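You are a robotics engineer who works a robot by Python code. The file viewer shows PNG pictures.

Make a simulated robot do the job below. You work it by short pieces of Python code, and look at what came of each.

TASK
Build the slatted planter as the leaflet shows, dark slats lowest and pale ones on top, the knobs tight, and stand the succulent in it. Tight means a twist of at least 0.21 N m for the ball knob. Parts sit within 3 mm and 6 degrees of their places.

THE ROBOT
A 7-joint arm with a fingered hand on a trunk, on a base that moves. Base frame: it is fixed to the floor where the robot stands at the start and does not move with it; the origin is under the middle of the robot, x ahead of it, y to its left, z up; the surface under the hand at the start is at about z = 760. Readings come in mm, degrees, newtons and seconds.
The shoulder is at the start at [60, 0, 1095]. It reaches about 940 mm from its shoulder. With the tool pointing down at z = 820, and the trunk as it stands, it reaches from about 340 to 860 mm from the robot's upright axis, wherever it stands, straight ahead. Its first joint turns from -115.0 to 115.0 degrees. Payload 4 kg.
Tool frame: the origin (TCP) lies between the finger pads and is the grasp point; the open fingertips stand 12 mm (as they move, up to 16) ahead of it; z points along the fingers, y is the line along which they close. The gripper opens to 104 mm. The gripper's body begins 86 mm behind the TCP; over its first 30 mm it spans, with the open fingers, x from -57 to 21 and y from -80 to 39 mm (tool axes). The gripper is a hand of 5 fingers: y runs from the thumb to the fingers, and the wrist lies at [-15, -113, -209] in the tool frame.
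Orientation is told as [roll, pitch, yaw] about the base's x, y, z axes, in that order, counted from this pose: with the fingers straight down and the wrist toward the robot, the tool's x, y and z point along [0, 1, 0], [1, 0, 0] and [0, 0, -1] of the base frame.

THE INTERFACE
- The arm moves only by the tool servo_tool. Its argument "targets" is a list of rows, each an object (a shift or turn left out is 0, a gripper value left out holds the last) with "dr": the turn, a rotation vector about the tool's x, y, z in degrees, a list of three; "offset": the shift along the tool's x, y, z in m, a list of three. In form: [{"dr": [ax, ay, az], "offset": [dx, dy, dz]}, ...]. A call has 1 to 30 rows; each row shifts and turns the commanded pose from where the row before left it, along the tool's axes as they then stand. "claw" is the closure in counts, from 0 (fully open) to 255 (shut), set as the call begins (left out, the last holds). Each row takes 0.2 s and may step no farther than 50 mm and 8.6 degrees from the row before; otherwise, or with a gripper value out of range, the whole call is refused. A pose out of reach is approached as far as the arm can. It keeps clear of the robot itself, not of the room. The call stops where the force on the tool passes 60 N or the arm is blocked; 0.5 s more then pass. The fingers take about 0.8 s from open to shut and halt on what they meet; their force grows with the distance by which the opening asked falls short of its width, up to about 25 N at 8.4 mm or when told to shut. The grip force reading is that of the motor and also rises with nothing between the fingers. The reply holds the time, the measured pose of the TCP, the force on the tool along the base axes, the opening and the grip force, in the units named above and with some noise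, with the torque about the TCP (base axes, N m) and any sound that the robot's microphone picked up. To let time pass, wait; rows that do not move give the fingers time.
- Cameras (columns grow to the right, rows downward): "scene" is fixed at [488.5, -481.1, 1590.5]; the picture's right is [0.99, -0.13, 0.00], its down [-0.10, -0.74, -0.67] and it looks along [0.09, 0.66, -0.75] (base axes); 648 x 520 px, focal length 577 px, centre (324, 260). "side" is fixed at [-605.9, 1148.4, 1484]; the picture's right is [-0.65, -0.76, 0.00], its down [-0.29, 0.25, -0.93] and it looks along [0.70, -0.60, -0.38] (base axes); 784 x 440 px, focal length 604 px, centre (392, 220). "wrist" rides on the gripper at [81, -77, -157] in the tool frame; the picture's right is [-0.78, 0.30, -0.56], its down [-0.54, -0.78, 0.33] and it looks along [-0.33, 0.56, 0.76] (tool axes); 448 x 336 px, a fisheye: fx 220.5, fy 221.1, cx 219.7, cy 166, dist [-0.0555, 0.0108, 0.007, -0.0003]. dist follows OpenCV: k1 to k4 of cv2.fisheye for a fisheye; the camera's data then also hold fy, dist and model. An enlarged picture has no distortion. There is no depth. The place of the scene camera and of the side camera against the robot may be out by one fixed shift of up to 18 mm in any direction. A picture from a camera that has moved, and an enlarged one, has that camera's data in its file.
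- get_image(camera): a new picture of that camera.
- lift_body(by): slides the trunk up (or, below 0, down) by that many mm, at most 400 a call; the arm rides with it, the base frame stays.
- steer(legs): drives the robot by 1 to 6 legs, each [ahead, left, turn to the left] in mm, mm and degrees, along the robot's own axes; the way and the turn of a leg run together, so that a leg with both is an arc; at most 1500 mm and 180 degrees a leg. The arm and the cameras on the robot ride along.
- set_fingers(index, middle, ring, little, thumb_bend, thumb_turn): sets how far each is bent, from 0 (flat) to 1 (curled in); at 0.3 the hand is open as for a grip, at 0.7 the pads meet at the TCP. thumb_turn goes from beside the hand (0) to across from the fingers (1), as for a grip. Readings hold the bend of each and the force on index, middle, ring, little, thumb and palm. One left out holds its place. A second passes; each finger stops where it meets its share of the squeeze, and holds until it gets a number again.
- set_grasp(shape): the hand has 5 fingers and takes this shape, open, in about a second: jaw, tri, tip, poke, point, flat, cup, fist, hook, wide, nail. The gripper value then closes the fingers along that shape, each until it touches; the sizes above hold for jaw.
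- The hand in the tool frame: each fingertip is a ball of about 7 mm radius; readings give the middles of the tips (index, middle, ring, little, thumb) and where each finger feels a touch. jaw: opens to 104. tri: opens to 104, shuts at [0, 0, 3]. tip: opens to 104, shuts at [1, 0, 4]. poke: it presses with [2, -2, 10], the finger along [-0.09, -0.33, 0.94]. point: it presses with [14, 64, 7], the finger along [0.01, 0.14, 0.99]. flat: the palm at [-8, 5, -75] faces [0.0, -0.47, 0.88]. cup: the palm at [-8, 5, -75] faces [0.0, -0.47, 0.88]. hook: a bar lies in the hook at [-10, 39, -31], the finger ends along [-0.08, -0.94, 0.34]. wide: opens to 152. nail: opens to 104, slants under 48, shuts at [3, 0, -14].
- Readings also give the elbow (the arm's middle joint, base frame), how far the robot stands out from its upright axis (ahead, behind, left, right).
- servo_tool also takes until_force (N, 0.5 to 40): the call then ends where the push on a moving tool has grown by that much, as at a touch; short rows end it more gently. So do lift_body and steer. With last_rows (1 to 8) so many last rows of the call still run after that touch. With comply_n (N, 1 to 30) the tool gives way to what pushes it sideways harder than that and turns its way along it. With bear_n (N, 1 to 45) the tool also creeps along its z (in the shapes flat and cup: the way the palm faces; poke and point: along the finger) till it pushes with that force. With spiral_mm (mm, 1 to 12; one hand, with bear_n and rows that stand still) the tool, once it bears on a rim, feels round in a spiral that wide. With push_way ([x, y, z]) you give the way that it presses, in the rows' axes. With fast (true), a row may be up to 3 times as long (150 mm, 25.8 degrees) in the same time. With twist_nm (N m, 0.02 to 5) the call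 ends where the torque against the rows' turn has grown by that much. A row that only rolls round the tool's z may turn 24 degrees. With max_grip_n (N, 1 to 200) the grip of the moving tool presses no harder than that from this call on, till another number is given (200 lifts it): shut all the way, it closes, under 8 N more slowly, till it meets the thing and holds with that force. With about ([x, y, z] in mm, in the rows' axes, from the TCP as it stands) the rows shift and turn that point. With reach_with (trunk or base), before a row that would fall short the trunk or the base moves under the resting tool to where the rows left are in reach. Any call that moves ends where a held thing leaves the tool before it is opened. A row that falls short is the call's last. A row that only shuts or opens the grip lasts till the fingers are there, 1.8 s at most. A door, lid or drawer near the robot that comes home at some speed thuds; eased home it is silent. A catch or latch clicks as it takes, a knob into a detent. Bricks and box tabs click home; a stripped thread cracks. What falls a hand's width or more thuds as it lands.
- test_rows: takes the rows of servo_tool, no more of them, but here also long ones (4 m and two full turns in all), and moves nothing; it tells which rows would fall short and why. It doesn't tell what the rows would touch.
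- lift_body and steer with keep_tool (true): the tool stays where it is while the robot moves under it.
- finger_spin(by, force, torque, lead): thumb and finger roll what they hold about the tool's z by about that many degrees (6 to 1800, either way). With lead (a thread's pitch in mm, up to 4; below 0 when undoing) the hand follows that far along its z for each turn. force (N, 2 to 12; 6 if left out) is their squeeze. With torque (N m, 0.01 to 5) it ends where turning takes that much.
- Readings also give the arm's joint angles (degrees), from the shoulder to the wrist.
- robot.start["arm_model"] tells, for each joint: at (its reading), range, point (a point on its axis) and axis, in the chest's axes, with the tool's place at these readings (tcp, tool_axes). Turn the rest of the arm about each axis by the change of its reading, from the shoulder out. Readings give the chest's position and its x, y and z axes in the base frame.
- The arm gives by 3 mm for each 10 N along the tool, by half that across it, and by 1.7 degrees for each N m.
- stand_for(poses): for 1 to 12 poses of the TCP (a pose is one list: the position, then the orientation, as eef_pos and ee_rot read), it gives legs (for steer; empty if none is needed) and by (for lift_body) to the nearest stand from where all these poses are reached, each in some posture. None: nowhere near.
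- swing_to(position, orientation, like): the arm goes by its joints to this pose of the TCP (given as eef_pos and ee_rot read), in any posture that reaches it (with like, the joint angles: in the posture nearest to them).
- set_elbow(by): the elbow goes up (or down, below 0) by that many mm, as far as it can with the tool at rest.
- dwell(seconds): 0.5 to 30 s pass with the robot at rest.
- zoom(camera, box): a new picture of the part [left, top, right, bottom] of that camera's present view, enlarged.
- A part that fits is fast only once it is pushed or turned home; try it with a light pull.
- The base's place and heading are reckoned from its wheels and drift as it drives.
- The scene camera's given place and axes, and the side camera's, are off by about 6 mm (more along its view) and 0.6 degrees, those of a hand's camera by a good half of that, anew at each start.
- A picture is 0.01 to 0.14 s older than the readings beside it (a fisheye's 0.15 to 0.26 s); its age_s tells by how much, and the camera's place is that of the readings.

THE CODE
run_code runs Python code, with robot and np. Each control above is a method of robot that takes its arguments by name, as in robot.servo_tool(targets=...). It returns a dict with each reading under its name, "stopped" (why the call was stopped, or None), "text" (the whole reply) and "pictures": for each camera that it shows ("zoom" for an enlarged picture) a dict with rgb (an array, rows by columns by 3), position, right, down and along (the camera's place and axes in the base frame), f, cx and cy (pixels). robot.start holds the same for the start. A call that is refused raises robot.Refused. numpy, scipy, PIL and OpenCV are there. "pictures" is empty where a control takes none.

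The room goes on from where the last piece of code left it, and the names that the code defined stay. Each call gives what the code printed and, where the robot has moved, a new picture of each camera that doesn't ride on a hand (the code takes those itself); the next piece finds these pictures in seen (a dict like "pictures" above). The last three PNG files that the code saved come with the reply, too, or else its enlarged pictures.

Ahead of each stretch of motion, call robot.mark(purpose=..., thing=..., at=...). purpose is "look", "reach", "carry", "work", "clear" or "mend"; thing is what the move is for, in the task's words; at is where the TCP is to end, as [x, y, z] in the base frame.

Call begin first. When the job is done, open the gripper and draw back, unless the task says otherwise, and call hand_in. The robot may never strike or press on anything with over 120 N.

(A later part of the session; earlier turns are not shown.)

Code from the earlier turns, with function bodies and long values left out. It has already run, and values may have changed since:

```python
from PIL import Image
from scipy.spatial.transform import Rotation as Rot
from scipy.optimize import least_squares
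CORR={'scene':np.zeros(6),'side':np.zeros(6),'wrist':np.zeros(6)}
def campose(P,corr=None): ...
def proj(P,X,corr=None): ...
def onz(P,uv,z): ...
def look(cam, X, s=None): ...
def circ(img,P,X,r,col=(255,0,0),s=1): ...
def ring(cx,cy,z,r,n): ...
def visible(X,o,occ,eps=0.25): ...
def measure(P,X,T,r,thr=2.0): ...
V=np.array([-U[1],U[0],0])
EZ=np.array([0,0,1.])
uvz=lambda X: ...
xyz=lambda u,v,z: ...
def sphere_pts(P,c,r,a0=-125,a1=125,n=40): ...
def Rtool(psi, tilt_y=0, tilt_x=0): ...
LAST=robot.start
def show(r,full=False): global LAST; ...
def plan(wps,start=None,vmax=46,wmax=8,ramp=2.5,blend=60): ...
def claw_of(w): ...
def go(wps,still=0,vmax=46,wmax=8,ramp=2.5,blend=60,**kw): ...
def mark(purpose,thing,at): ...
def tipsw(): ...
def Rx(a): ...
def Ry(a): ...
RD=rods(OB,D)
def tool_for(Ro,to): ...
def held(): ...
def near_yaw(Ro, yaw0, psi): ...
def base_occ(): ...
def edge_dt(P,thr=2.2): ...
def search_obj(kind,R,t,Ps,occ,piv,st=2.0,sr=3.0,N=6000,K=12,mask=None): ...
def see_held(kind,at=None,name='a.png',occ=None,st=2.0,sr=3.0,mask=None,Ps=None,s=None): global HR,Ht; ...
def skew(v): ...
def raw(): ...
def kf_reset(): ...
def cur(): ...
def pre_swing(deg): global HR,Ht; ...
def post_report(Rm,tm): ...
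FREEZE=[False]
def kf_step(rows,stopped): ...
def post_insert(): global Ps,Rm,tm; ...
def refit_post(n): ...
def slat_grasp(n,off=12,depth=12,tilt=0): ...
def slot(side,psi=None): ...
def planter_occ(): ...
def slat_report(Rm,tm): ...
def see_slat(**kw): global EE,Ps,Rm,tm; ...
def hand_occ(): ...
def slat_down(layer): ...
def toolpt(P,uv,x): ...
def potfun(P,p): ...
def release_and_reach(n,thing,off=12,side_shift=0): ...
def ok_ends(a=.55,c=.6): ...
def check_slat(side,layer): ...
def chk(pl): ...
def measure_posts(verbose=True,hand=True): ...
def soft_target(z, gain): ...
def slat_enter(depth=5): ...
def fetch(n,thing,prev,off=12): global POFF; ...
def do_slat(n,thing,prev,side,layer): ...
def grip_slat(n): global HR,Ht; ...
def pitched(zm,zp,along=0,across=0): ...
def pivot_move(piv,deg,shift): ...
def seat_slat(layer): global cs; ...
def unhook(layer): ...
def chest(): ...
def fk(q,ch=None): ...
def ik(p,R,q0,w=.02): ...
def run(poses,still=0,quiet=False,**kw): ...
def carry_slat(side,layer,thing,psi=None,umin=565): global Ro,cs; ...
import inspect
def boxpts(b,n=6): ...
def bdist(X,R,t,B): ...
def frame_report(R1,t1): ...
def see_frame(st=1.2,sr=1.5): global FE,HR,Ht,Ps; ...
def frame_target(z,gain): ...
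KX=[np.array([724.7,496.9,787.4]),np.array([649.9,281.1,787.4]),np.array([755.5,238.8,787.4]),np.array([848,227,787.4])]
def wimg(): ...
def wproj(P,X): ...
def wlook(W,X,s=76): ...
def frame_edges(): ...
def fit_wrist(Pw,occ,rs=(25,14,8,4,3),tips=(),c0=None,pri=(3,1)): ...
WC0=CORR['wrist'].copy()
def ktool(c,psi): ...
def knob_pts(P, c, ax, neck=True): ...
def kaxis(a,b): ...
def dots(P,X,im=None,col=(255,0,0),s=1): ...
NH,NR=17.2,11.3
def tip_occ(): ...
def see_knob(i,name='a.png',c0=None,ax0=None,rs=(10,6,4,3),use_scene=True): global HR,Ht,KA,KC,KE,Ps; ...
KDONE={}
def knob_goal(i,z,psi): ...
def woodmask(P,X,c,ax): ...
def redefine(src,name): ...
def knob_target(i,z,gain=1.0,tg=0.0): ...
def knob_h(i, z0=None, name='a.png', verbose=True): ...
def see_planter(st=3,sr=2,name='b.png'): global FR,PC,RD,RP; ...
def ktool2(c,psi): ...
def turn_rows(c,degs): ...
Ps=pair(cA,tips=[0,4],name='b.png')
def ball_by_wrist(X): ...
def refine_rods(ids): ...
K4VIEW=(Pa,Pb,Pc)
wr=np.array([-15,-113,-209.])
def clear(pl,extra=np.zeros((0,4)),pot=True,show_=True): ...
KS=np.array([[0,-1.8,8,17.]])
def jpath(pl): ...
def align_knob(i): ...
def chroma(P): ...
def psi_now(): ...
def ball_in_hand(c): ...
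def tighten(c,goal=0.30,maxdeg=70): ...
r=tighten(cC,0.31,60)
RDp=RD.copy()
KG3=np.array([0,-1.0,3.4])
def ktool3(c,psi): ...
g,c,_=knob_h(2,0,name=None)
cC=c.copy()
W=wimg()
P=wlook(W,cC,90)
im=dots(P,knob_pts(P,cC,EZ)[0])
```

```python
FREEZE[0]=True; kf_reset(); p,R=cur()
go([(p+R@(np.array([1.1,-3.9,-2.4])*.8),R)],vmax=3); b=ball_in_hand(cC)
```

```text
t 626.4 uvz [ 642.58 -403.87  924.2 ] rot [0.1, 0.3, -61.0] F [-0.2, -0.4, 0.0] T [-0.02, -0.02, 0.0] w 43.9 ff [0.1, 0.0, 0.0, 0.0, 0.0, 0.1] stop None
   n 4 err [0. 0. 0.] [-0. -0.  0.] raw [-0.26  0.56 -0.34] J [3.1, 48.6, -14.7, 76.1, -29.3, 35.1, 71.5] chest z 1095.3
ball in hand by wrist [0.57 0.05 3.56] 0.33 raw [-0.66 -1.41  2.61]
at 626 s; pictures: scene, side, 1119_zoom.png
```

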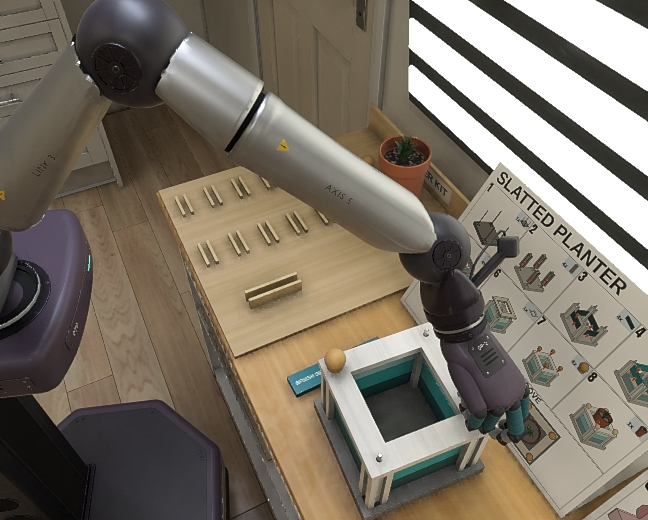

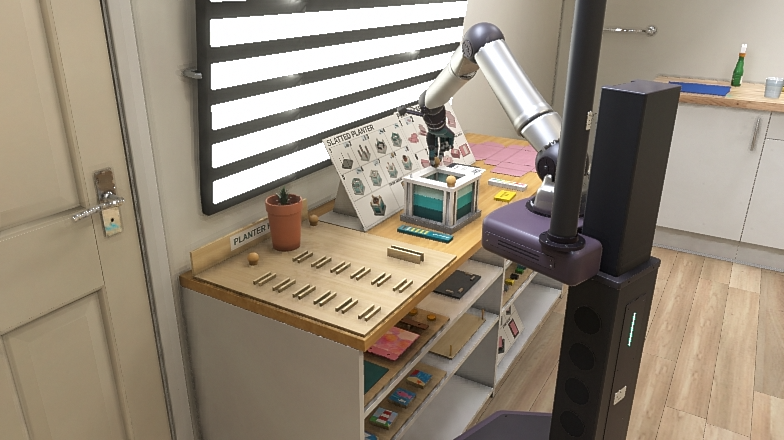

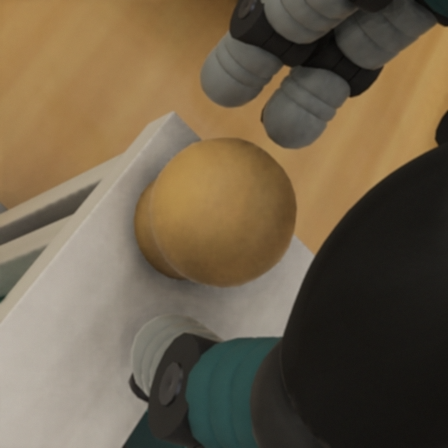

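```python
mark('work','ball knob',cur()[0])
r=run([],still=5,claw=255,max_grip_n=20); print(r['touch'][:2],r['touch'][4])
if np.hypot(*r['wrist_force'][:2])<6:
    r=tighten(cC,0.31,60); print(r['touch'][:2],r['touch'][4])
b=ball_in_hand(cC); g,c,_=knob_h(2,0)
```

```text
t 628.5 uvz [ 642.95 -404.    924.2 ] rot [0.1, 0.3, -61.0] F [2.3, 0.2, 1.1] T [-0.06, -0.02, 0.01] w 18.8 ff [10.0, 9.4, 0.0, 0.1, 16.8, 0.1] stop None
[[7.0, 11.9, 4.9], [-7.7, 12.6, 4.9]] [-0.6, -13.2, 3.3]
t 629.9 uvz [ 644.53 -404.01  926.6 ] rot [0.5, 0.2, -80.1] F [6.6, -0.8, -0.5] T [-0.03, -0.01, 0.24] w 18.4 ff [10.1, 11.3, 0.0, 0.1, 17.0, 0.0] stop None
t 631.4 uvz [ 643.77 -404.7   927.  ] rot [0.6, 0.1, -90.7] F [6.9, -0.6, 0.1] T [-0.02, 0.0, 0.27] w 18.4 ff [11.8, 10.7, 0.1, 0.0, 17.2, 0.1] stop None
t 632.6 uvz [ 643.55 -404.73  926.5 ] rot [0.5, -0.1, -100.5] F [2.7, -0.9, 2.0] T [-0.04, -0.02, 0.32] w 17.9 ff [16.9, 12.7, 0.0, 0.1, 18.3, 0.0] stop None
turned 39.5 twist 0.32
[[8.5, 12.8, 3.2], [-6.3, 14.0, 4.8]] [0.0, -11.6, 2.7]
ball in hand by wrist [-0.11 -0.44  5.83] 0.42 raw [-2.72 -0.96  4.87]
knob C xy [ 0.07 -1.54] GAP -0.4 tilt [ 1.49 -1.5 ] n [75, 5] med 0.4
at 633 s; pictures: scene, side, a.png
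```

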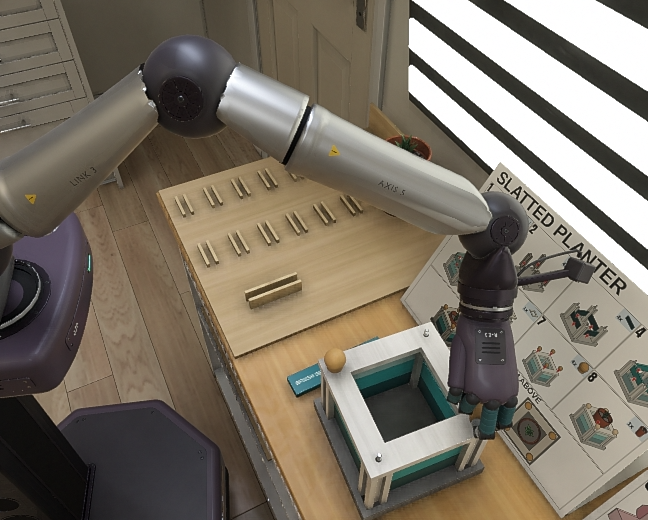

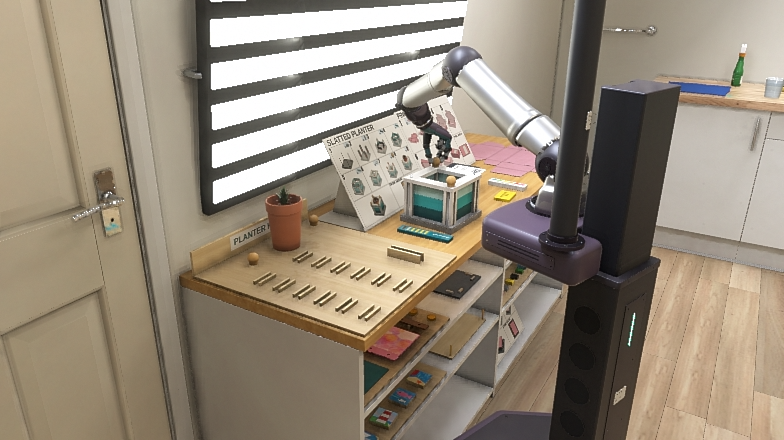

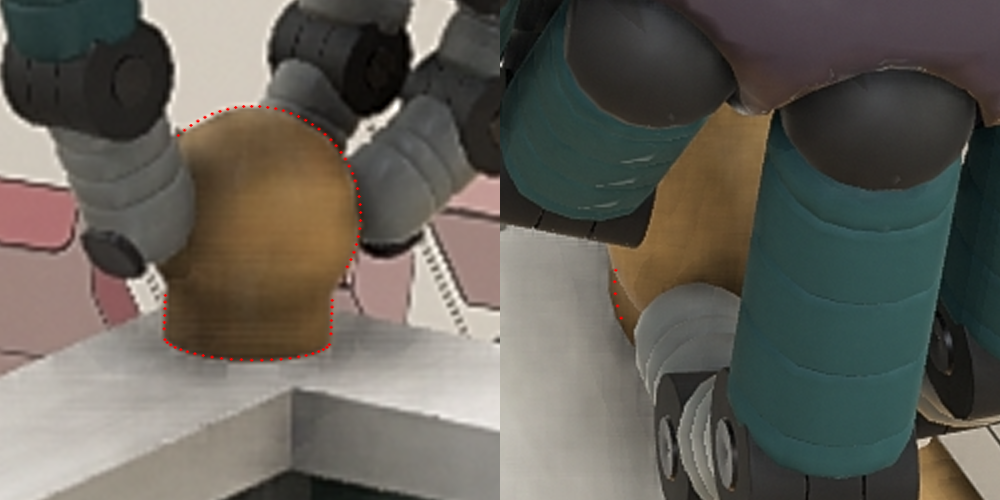

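```python
KDONE[2]=c.copy(); KX[3]=np.array([849.15,225.95,787.55])
# where the back board ends and how high it is
Pa,Pb,Pc=K4VIEW; print('board top corner', [uvz(onz(Pa,np.array(uv)*448/660,z)) for uv,z in(((353,240),770.4),((492,118),820),((492,118),835),((492,118),845))])
for psi in range(-60,11,10):
    pk,Rk=ktool2(KX[3],psi); print(psi,'wrist reach',round(np.linalg.norm(pk+Rk@wr-[133,35,1095])),end=' '); clear([(pk,Rk)])
```

```text
board top corner [array([924.3 , -91.99, 770.4 ]), array([ 938.25, -110.03,  820.  ]), array([923.1 , -90.79, 835.  ]), array([913.  , -77.97, 845.  ])]
-60 wrist reach 679 {'leaflet': (29.5, 0, 19), 'board': (12.1, 0, 2), 'panel': (13.5, 0, 29), 'pot': (35.7, 0, 26)}
-50 wrist reach 664 {'leaflet': (27.1, 0, 20), 'board': (6.7, 0, 2), 'panel': (34.6, 0, 29), 'pot': (34.8, 0, 29), 'plant': (28.1, 0, 29)}
-40 wrist reach 651 {'leaflet': (21.2, 0, 20), 'gusset': (42.4, 0, 12), 'board': (2.2, 0, 2), 'pot': (34.0, 0, 29), 'plant': (15.6, 0, 29)}
-30 wrist reach 643 {'leaflet': (17.5, 0, 20), 'gusset': (41.0, 0, 12), 'board': (-1.3, 0, 2), 'pot': (34.0, 0, 29), 'plant': (14.1, 0, 29)}
-20 wrist reach 637 {'leaflet': (16.5, 0, 20), 'gusset': (41.3, 0, 12), 'board': (-3.5, 0, 2), 'pot': (34.3, 0, 29), 'plant': (24.5, 0, 29)}
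-10 wrist reach 636 {'leaflet': (8.6, 0, 25), 'gusset': (43.1, 0, 12), 'board': (-4.5, 0, 2), 'pot': (38.8, 0, 29), 'plant': (41.8, 0, 29)}
0 wrist reach 639 {'leaflet': (-1.0, 0, 25), 'board': (-4.3, 0, 2)}
10 wrist reach 645 {'leaflet': (-11.8, 0, 26), 'gusset': (44.0, 0, 20), 'board': (-2.8, 0, 2)}
at 633 s; pictures: none, as the robot has not moved
```

```python
pk,Rk=ktool2(KX[3],-52)
for dz in(0,10,20,30,45,60,90,120): print(dz,end=' '); clear([(pk+[0,0,dz],Rk)])
p,R=cur(); wps=[(p+[0,0,45],R,25),(xyz(715,-90,965),Rtool(-62),90),(xyz(838,-18,890),Rk,50),(pk+[0,0,26],Rk)]
pl=plan(wps); o=clear(pl); jpath(pl); print(chk(pl),len(pl))
```

```text
0 {'leaflet': (28.4, 0, 20), 'board': (7.7, 0, 2), 'panel': (30.4, 0, 29), 'pot': (35.5, 0, 29), 'plant': (31.5, 0, 29)}
10 {'leaflet': (25.2, 0, 19), 'board': (7.7, 0, 2), 'panel': (29.1, 0, 29), 'plant': (34.9, 0, 29)}
20 {'leaflet': (20.7, 0, 19), 'board': (10.6, 0, 2), 'panel': (27.8, 0, 29), 'plant': (39.8, 0, 29)}
30 {'leaflet': (16.5, 0, 19), 'board': (14.1, 0, 1), 'panel': (26.5, 0, 29)}
45 {'leaflet': (10.9, 0, 19), 'board': (17.3, 0, 1), 'panel': (24.6, 0, 29)}
60 {'leaflet': (6.6, 0, 19), 'board': (22.7, 0, 0), 'panel': (22.7, 0, 29)}
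90 {'leaflet': (-1.0, 0, 12), 'board': (42.3, 0, 0), 'panel': (18.8, 0, 29)}
120 {'leaflet': (-11.0, 0, 12), 'panel': (15.0, 0, 29)}
{'leaflet': (11.4, 13, 12), 'board': (14.1, 15, 1), 'panel': (27.0, 15, 29), 'planter': (18.4, 0, 5), 'rodC': (5.7, 0, 5), 'plant': (43.3, 15, 29)}
J min [-30.  41. -23.  36. -35.  45.  75.] max [ -2.  78.  -6.  83. -19.  71.  98.] max step 10.0
True 16
at 633 s; pictures: scene, side
```

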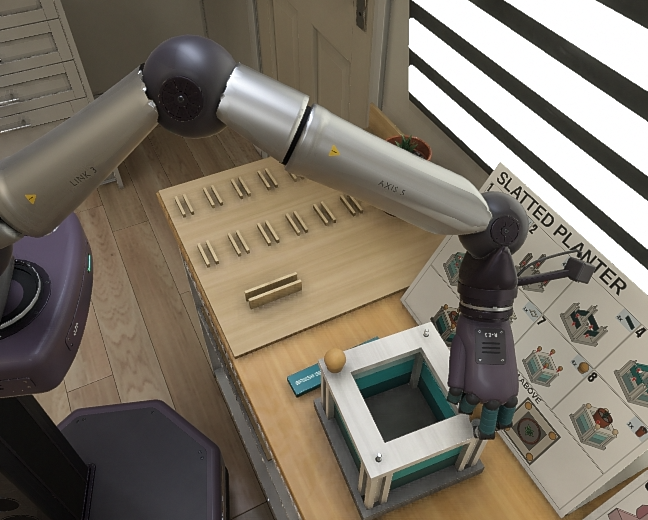

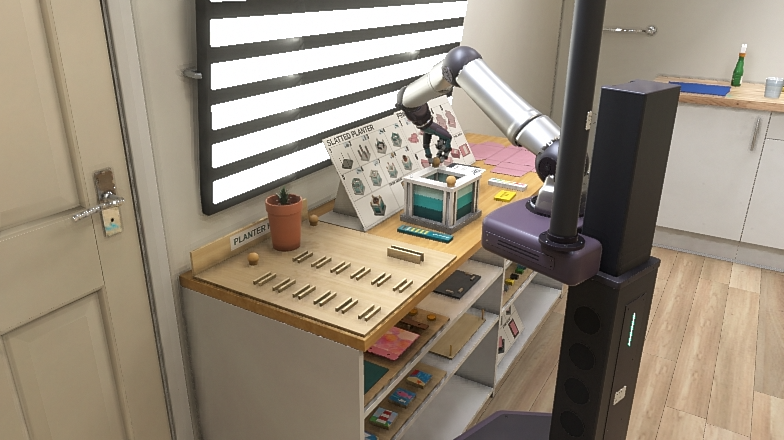

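```python
def wps4(p,R): return [(p+[0,0,45],R,25),(xyz(712,-75,965),Rtool(-60),90),(xyz(846,-12,872),Rk,45),(pk+[0,0,23],Rk)]
o=clear(plan(wps4(*cur()),vmax=8,wmax=1.5))
if min(o[k][0] for k in('leaflet','plant','panel','pot'))>14:
    mark('clear','ball knob',cur()[0]); show(robot.set_grasp(shape='tip')); FREEZE[0]=False; kf_reset()
    mark('reach','ball knob',pk); pl=plan(wps4(*cur()),vmax=40,ramp=3.5)
    if chk(pl):
        run(pl,claw=claw_of(43)); kw_,e=ball_by_wrist(KX[3]); clear([raw()])
        RDp=RD.copy(); see_planter(2,1.5,'a.png'); refine_rods([1,3])
        for i in(0,2): KDONE[i]=knob_h(i,0,name=None)[1]
```

```text
{'leaflet': (17.9, 73, 12), 'board': (12.3, 79, 2), 'panel': (27.4, 79, 29), 'planter': (10.9, 0, 5), 'rodB': (44.4, 20, 5), 'rodC': (4.2, 0, 5), 'pot': (38.6, 69, 7), 'plant': (40.9, 77, 29)}
t 633.5 uvz [ 642.04 -403.27  924.9 ] rot [0.3, 0.0, -100.8] F [0.4, 0.4, 0.1] T [0.01, 0.0, -0.01] w 96.6 ff [0.0, 0.1, 0.0, 0.0, 0.0, 0.1] stop None
t 638.5 uvz [878.13 -64.9  814.7 ] rot [0.2, 0.0, -33.5] F [0.4, -0.2, 0.8] T [0.0, -0.02, -0.03] w 43.4 ff [0.0, 0.0, 0.0, 0.0, 0.1, 0.0] stop None
   n 19 err [ 1.52 -1.84  0.93] [ 0.09 -0.07 -0.22] raw [ 1.59 -2.83  1.15] J [-23.7, 77.8, -7.9, 36.9, -30.8, 47.9, 74.4] chest z 1094.3
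ball by wrist - by fixed cams [ 0.9  -1.19] 40 0.22 raw-kf [ 0.08 -0.99  0.22] ball in tool [ 0.88 -2.98 27.15]
{'leaflet': (17.5, 0, 19), 'gusset': (42.8, 0, 12), 'board': (12.8, 0, 2), 'panel': (26.4, 0, 29), 'plant': (44.9, 0, 29)}
fit frame n [91, 114, 85, 114, 290, 289] inl 960 med 0.28 dt [ 0.02 -0.04  0.04] dR [-0.03  0.02 -0.02] sd [0.02 0.02 0.02 0.02 0.02 0.02]
frame moved [ 0.25 -0.32 -0.11] [0.01 0.01 0.09] cost 0.16360448756969084
rod B [-0.11  0.04] 48 0.31
rod D [-0.08  0.04] 48 0.19
knob A xy [0.17 0.07] GAP 0.34 tilt [0.06 0.03] n [83, 77] med 0.35
knob C xy [-0.17 -0.09] GAP -0.02 tilt [0.31 0.01] n [92, 78] med 0.28
at 638 s; pictures: scene, side, b.png, a.png
```

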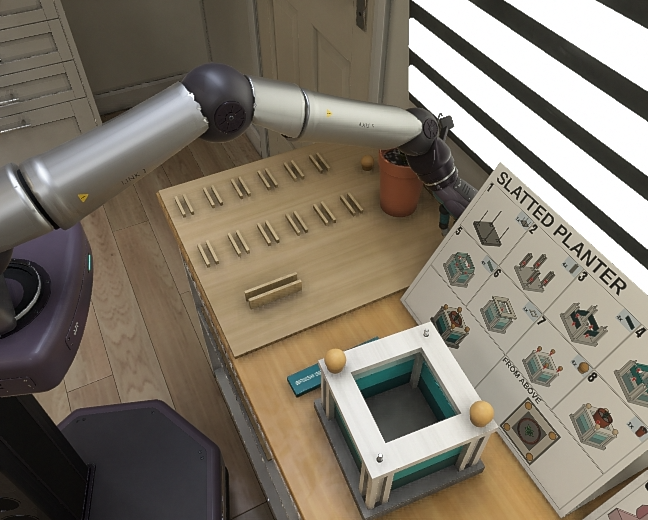

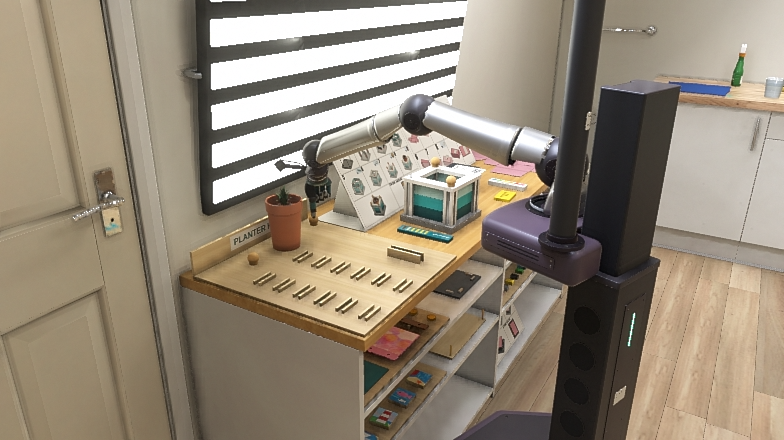

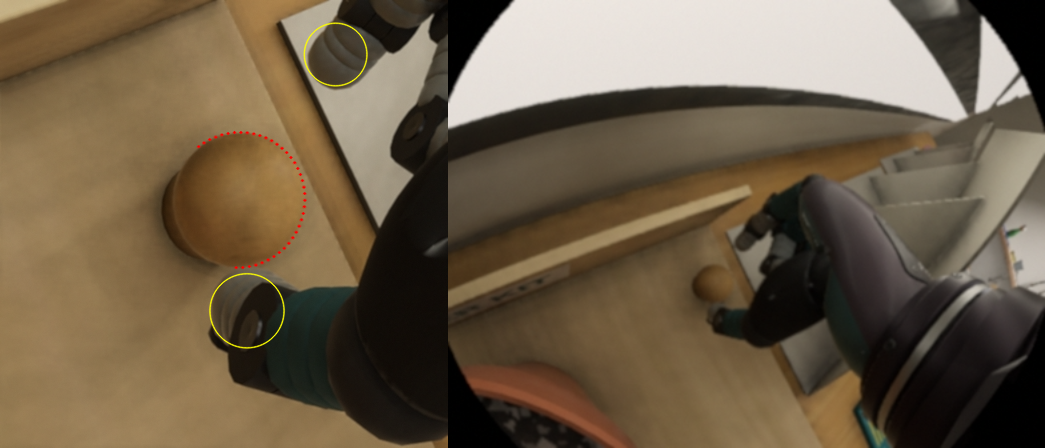

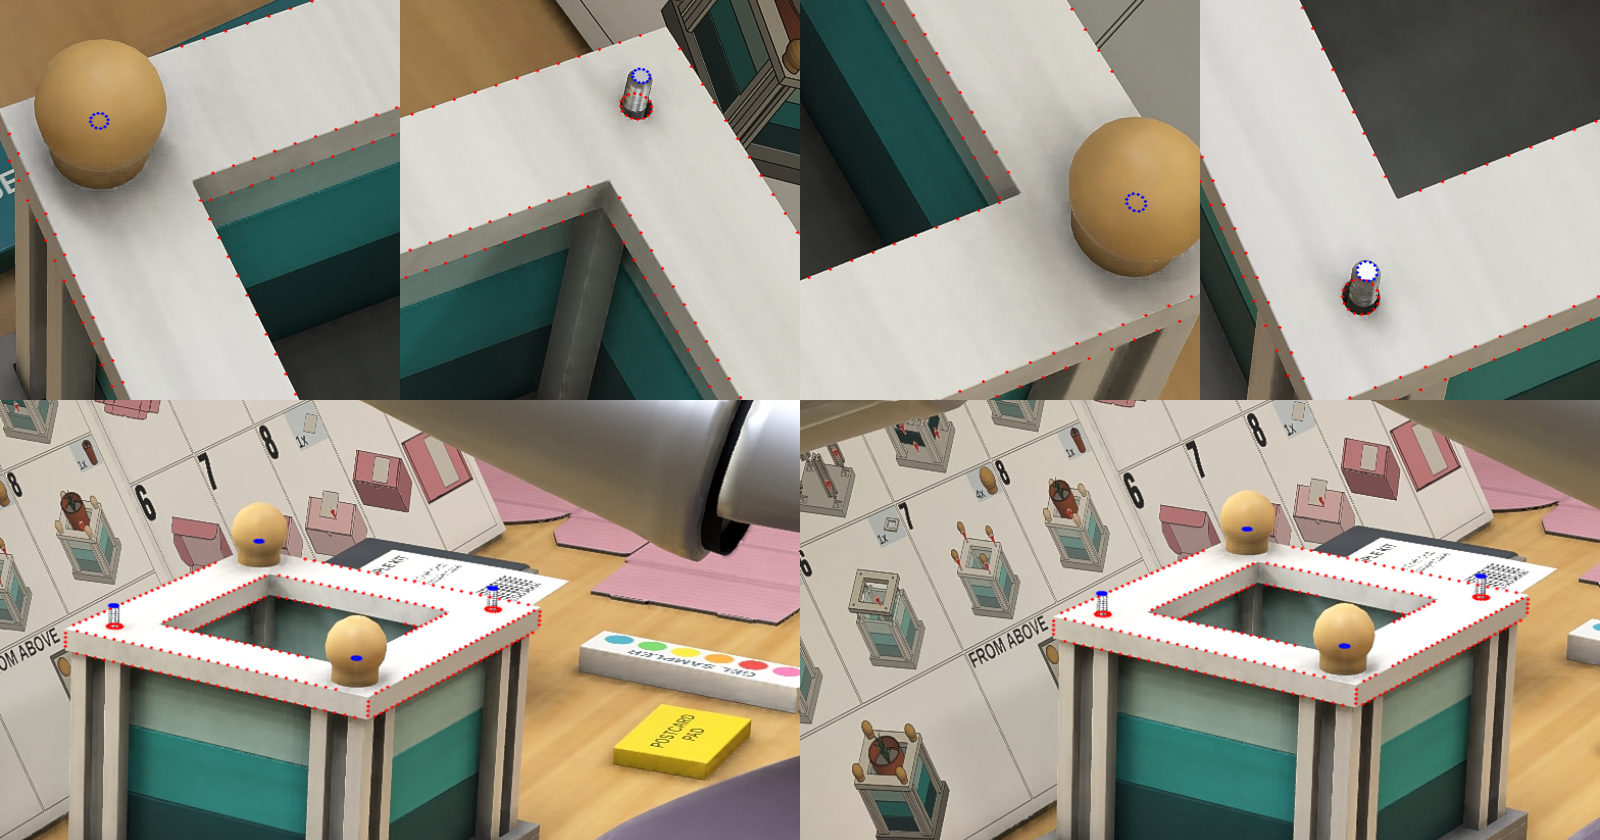

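```python
pk,Rk=ktool2((kw_+KX[3])/2+[0,0,.3],-52)
go([(pk,Rk)],vmax=10); b=ball_in_hand(KX[3])
src=inspect.getsource(knob_h).replace("def knob_h(i,z0=None,name='a.png',verbose=True):","def knob_h(i,z0=None,name='a.png',verbose=True,ch=True):").replace("P=chroma(look('side',RD[i]+[0,0,5]));","P=(chroma if ch else dict)(look('side',RD[i]+[0,0,5]));"); redefine(src,'knob_h')
Image.fromarray(np.vstack([knob_h(i,0,name=None,ch=False)[2] for i in(0,2)])).save('a.png')
```

```text
t 639.7 uvz [878.31 -61.58 792.7 ] rot [0.1, 0.1, -33.0] F [-0.3, -0.7, -1.0] T [-0.03, 0.0, 0.01] w 43.4 ff [0.0, 0.0, 0.0, 0.1, 0.1, 0.0] stop None
   n 5 err [0.04 0.43 0.81] [0.06 0.01 0.05] raw [0.24 0.97 1.85] J [-24.0, 79.9, -8.4, 36.2, -30.9, 46.7, 75.2] chest z 1094.3
ball in hand by wrist [ 2.39 -1.69  6.58] 0.58 raw [-0.69 -1.87  5.15]
knob A xy [0.21 0.29] GAP -0.07 tilt [ 0.08 -0.04] n [83, 77] med 0.22
knob C xy [-0.14 -0.07] GAP -0.07 tilt [0.27 0.02] n [92, 78] med 0.23
at 640 s; pictures: scene, side, a.png
```

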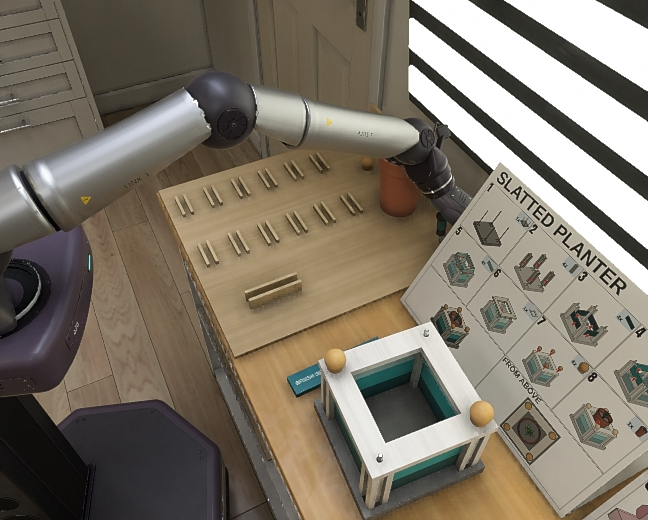

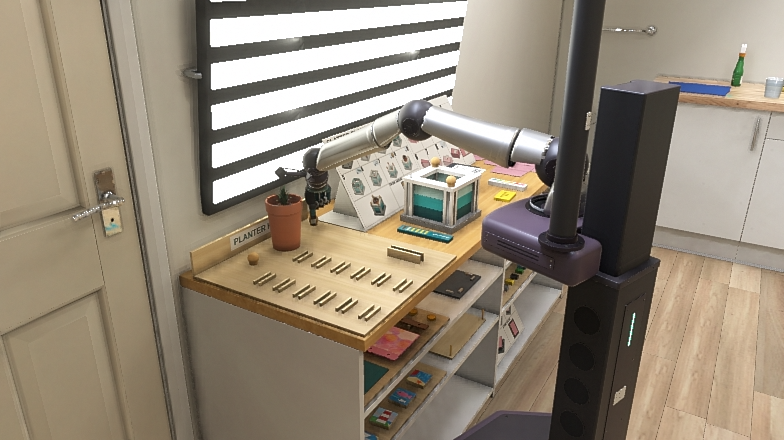

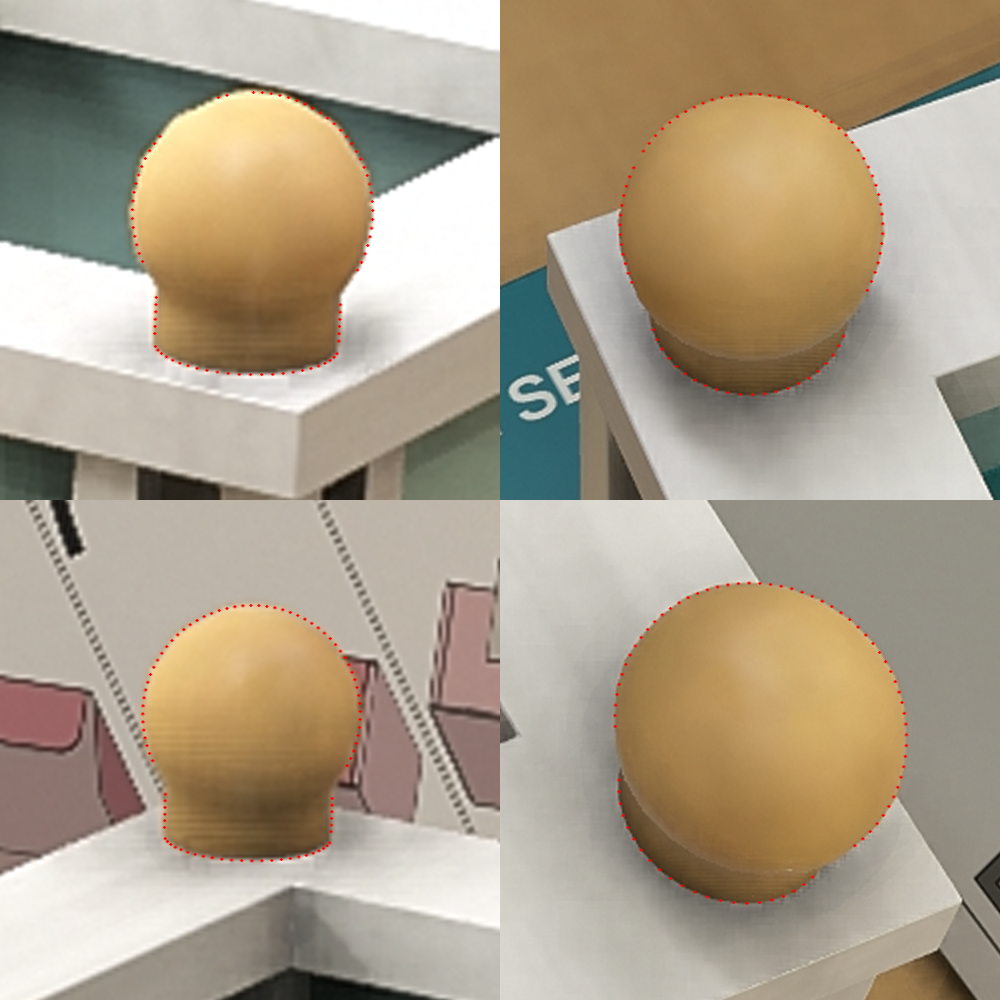

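```python
W=wimg(); CORR['wrist']=WC0.copy(); P=wlook(W,KX[3],90); o=np.array(W['position']); Rt=W['Rt']
want=o+Rt@(np.array([0.2,-1.5,3.3])-[81,-77,-157])
im=dots(P,sphere_pts(P,want,14.7,-180,180)[0],s=2); tp=o+(np.array(LAST['fingertips'])[[0,4]]-[81,-77,-157])@Rt.T; circ(im,P,tp,7,col=(255,255,0),s=2)
P2=look('side',KX[3]+[0,0,20]); im2=dots(P2,sphere_pts(P2,KX[3],14.7)[0],s=4); p,R=raw(); circ(im2,P2,p+np.array(LAST['fingertips'])[[0,4]]@R.T,7,col=(255,255,0),s=4); u=(proj(P2,KX[3]+[0,0,20])[0]*4).astype(int)
Image.fromarray(np.hstack([im,im2[u[1]-448:u[1]+448,u[0]-400:u[0]+400]])).save('a.png'); b=ball_in_hand(KX[3])
```

```text
ball in hand by wrist [ 2.41 -1.7   6.58] 0.59 raw [-0.69 -1.87  5.15]
at 640 s; pictures: a.png
```

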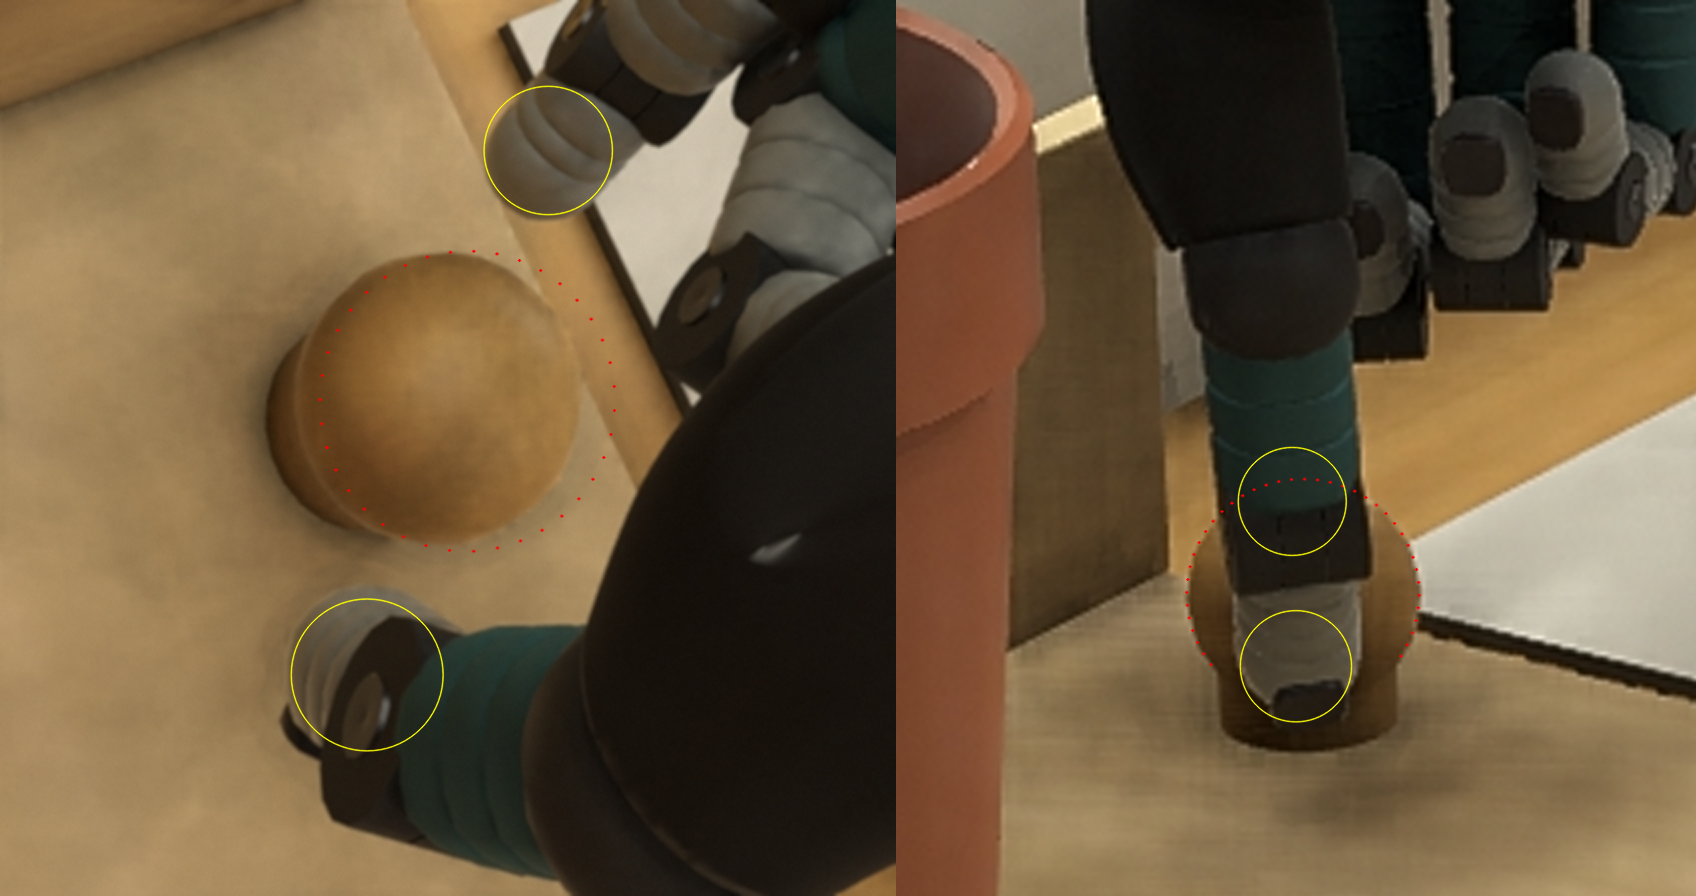

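```python
p,R=cur(); r=run([(p+R@[-0.3,0,1.4],R)],still=3,claw=255,max_grip_n=8); print(r['fingertips'][0],r['fingertips'][4],r['touch']); b=ball_in_hand(KX[3])
p,R=cur(); HR=R.T@np.eye(3); Ht=np.array([0,-2.0,3.0])
pg,Rg=knob_goal(1,6.5,-66); mark('carry','ball knob',knob_goal(1,-7,-66)[0])
wps=[(p+[0,0,26],R,14),(xyz(842,-10,875),R,45),(xyz(705,-80,965),Rtool(-58),80),(pg+[0,0,26]+V*25,Rg,25),(pg,Rg)]
o=clear(plan(wps,vmax=8,wmax=1.5),KS); pl=plan(wps,vmax=40,ramp=3.5); jpath(pl)
if min(o[k][0] for k in('leaflet','plant','panel','pot'))>14 and abs(r['width']-24.5)<2.5 and chk(pl):
    r=run(pl,still=2); print(r['fingertips'][0],r['fingertips'][4],r['touch']); FREEZE[0]=True; see_knob(1,rs=(16,10,6,4,3))
```

```text
t 641.1 uvz [876.42 -60.93 790.9 ] rot [0.1, 0.1, -33.0] F [-0.5, 1.1, 1.4] T [-0.02, 0.03, -0.01] w 25.7 ff [4.1, 0.1, 0.0, 0.0, 3.9, 0.0] stop None
   n 1 err [-0.5   0.24  0.2 ] [0.02 0.01 0.03] raw [-1.63  0.78  0.64] J [-24.1, 79.9, -8.4, 36.5, -31.0, 46.4, 75.4] chest z 1094.3
[1.0, 18.8, 4.3] [-0.1, -18.8, 2.4] [[0.2, 15.4, 4.2], None, None, None, [0.9, -12.7, 4.0]]
ball in hand by wrist [ 1.37 -0.85  3.98] 0.48 raw [ 0.4  -0.2   3.35]
{'leaflet': (16.4, 8, 12), 'board': (7.9, 1, 2), 'panel': (28.7, 3, 29), 'planter': (12.7, 61, 31), 'rodB': (1.7, 61, 31), 'pot': (37.1, 0, 29), 'plant': (31.8, 0, 29)}
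J min [-32.  35. -18.  36. -35.  29.  75.] max [-13.  80.  -8.  93. -31.  48.  84.] max step 8.9
t 645.0 uvz [ 652.88 -265.37  942.3 ] rot [0.2, 0.1, -47.0] F [0.1, 0.7, 0.4] T [-0.02, -0.03, 0.0] w 23.5 ff [6.1, 0.0, 0.0, 0.0, 6.2, 0.0] stop None
   n 16 err [-0.21 -0.22 -0.04] [ 0.03 -0.02  0.03] raw [-0.66 -0.44  0.1 ] J [-12.6, 38.2, -17.6, 92.4, -33.9, 28.8, 74.9] chest z 1095.8
[0.3, 18.8, 4.2] [-0.3, -17.9, 3.7] [[0.1, 15.3, 4.8], None, None, None, [0.3, -12.4, 3.8]]
wrist fit [  2.26  -4.77 -11.22   0.13   0.02  -0.13] n [144] med 0.09 sd [1.   1.2  1.22 0.28 0.28 0.13]
wrist fit [ -5.43  -7.17 -16.11   0.06   1.97  -0.92] n [114, 58] med 0.11 sd [1.23 1.29 1.77 0.24 0.29 0.12]
knob n [66, 20, 21] med 0.44 sd [0.19 0.17 0.12 0.87 0.85] | in tool [-0.56 -1.29  4.49] | MOUTH-ROD [-0.73 -1.53  4.98] TILT [1.99 1.37]
at 645 s; pictures: scene, side, a.png
```

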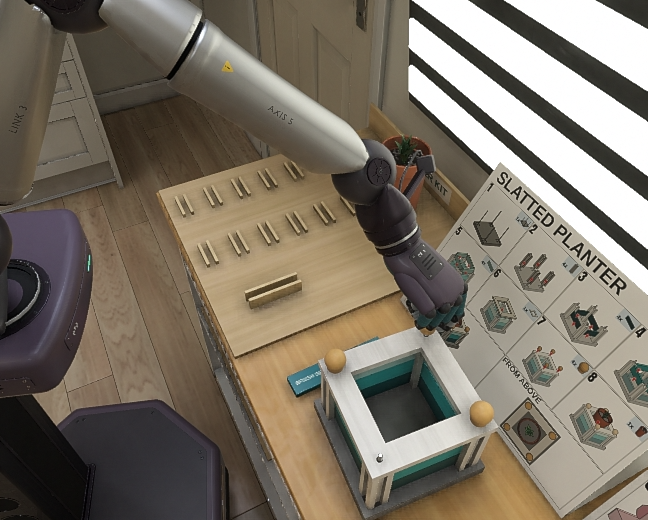

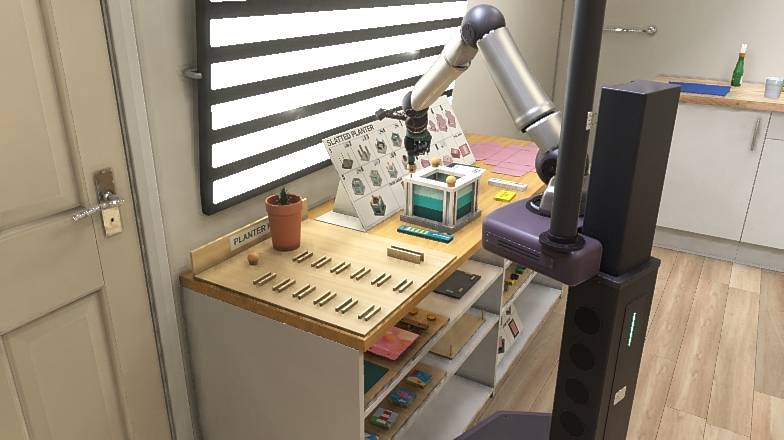

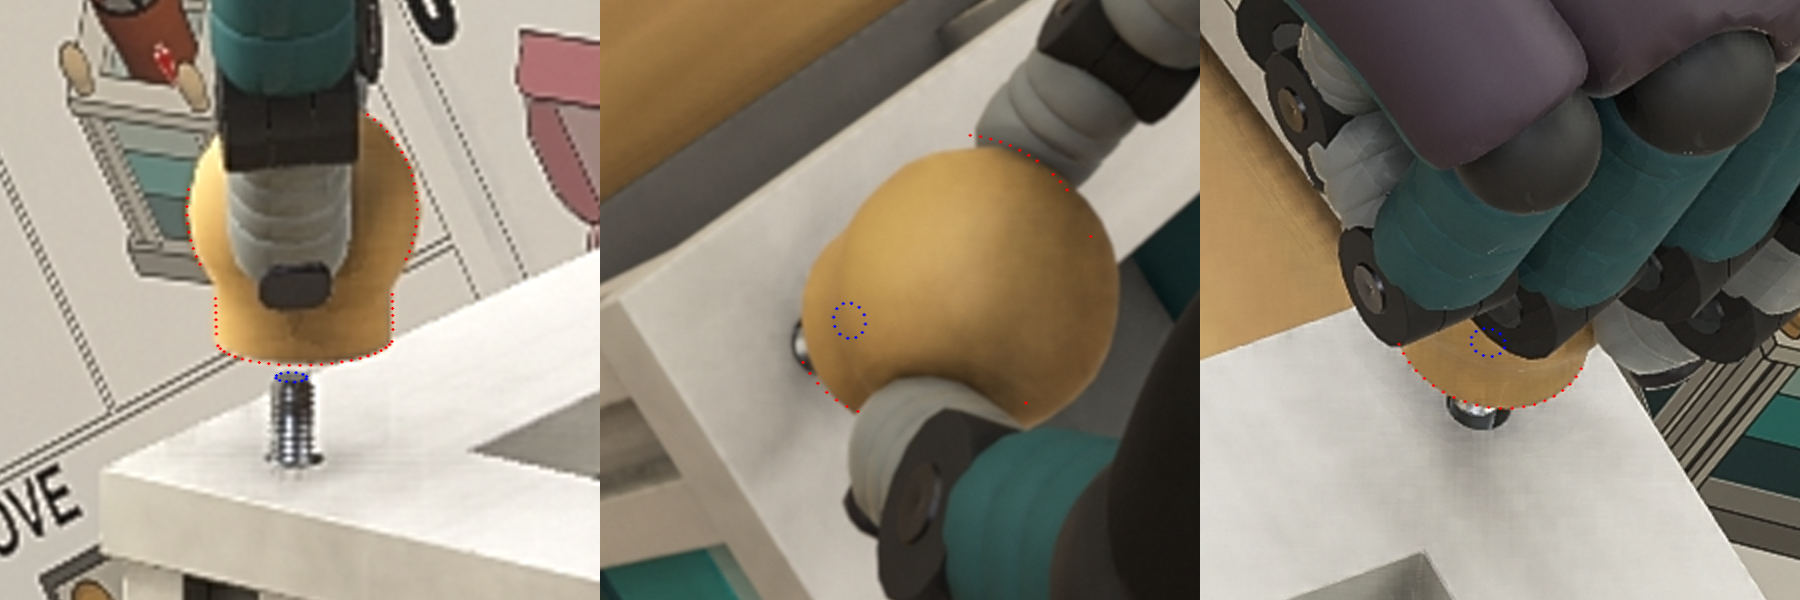

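```python
def see_knob2(i,name='a.png',rs=(9,6,4,3,3)):
    global HR,Ht,KE,KC,KA,Ps
    Ro_,c=held(); ax=Ro_[:,2]; p,R=cur()
    Ps=[look('side',c-[0,0,8]),look('scene',c-[0,0,8])]; Pch=chroma(dict(Ps[0]))
    q0=np.r_[c,np.degrees(np.arctan(ax[:2]/ax[2]))]; q=q0.copy()
    for it,r in enumerate(rs):
        ms=[]
        for P in([Pch,Ps[1]] if r>3.5 else Ps):
            X,T=knob_pts(P,q[:3],kaxis(*q[3:])); o=campose(P)[0]
            if r>4.5: v=visible(X,o,tip_occ()) if P['cam']=='side' else (np.arange(len(X))>=60)&(np.arange(len(X))<84)
            else: v=woodmask(P,X,q[:3],kaxis(*q[3:]))
            d=X-o; d/=np.linalg.norm(d,axis=1)[:,None]; v[60:]&=np.linalg.norm(np.cross(q[:3]-o,d),axis=1)[60:]>15.2; v[:60]&=np.abs(np.linspace(-125,125,60))<118
            rr=max(2.2,r*(.6 if P['cam']=='side' else 1.3)); v=np.nonzero(v)[0]
            if len(v)<3: continue
            u,n,ok,w=measure(P,X[v],T[v],rr,1.2); ms.append((P,v[ok],u[ok],n[ok],w[ok]))
        res=lambda q:np.concatenate([((proj(P,knob_pts(P,q[:3],kaxis(*q[3:]))[0][v])-u)*n).sum(1)*w/.7 for P,v,u,n,w in ms]+[(q-q0)/[2,2,2,1.5,1.5]])
        s=least_squares(res,q,loss='cauchy',f_scale=max(1,r/4)); q=s.x
    KC,KA=q[:3],kaxis(*q[3:]); dR=Rot.align_vectors([KA],[Ro_[:,2]])[0].as_matrix(); HR,Ht=R.T@dR@Ro_,R.T@(KC-p); KE=KC-KA*NH-RD[i]
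    print('knob n',[len(m[1]) for m in ms],'med',round(np.median(np.abs(s.fun))*.7,2),'| in tool',Ht,'| MOUTH-ROD',KE,'TILT',q[3:])
    ims=[]
    for P in Ps:
        X=[knob_pts(P,KC,KA)[0][m[1]] for m in ms if m[0] is P]; s_=2 if P['cam']!='side' else 4
        im=dots(P,X[0] if X else KC[None],s=s_); dots(P,ring(*RD[i],2.0,12)[:,:3],im,(0,0,255),s_)
        u=(proj(P,KC-[0,0,12])[0]*s_).astype(int); im=np.pad(im,((300,300),(300,300),(0,0))); ims.append(im[u[1]:u[1]+600,u[0]:u[0]+600])
    if name: Image.fromarray(np.hstack(ims)).save(name)
HR=cur()[1].T@np.eye(3); see_knob2(1,'b.png')
go([knob_target(1,1.6,.75,0)],still=1,vmax=3,wmax=1,quiet=True); see_knob2(1)
```

```text
knob n [67, 20] med 0.18 | in tool [-0.75 -1.05  4.53] | MOUTH-ROD [-0.68 -1.34  4.93] TILT [ 1.88 -0.27]
t 646.2 uvz [ 652.73 -264.26  939.6 ] rot [0.2, 0.1, -47.0] F [-0.4, 0.3, -0.6] T [0.01, -0.01, 0.0] w 24.4 ff [6.6, 0.1, 0.1, 0.0, 6.6, 0.1] stop None
knob n [68, 20] med 0.16 | in tool [-0.59 -0.87  3.83] | MOUTH-ROD [ 0.06 -0.35  2.31] TILT [ 1.91 -0.3 ]
at 646 s; pictures: scene, side, b.png, a.png
```

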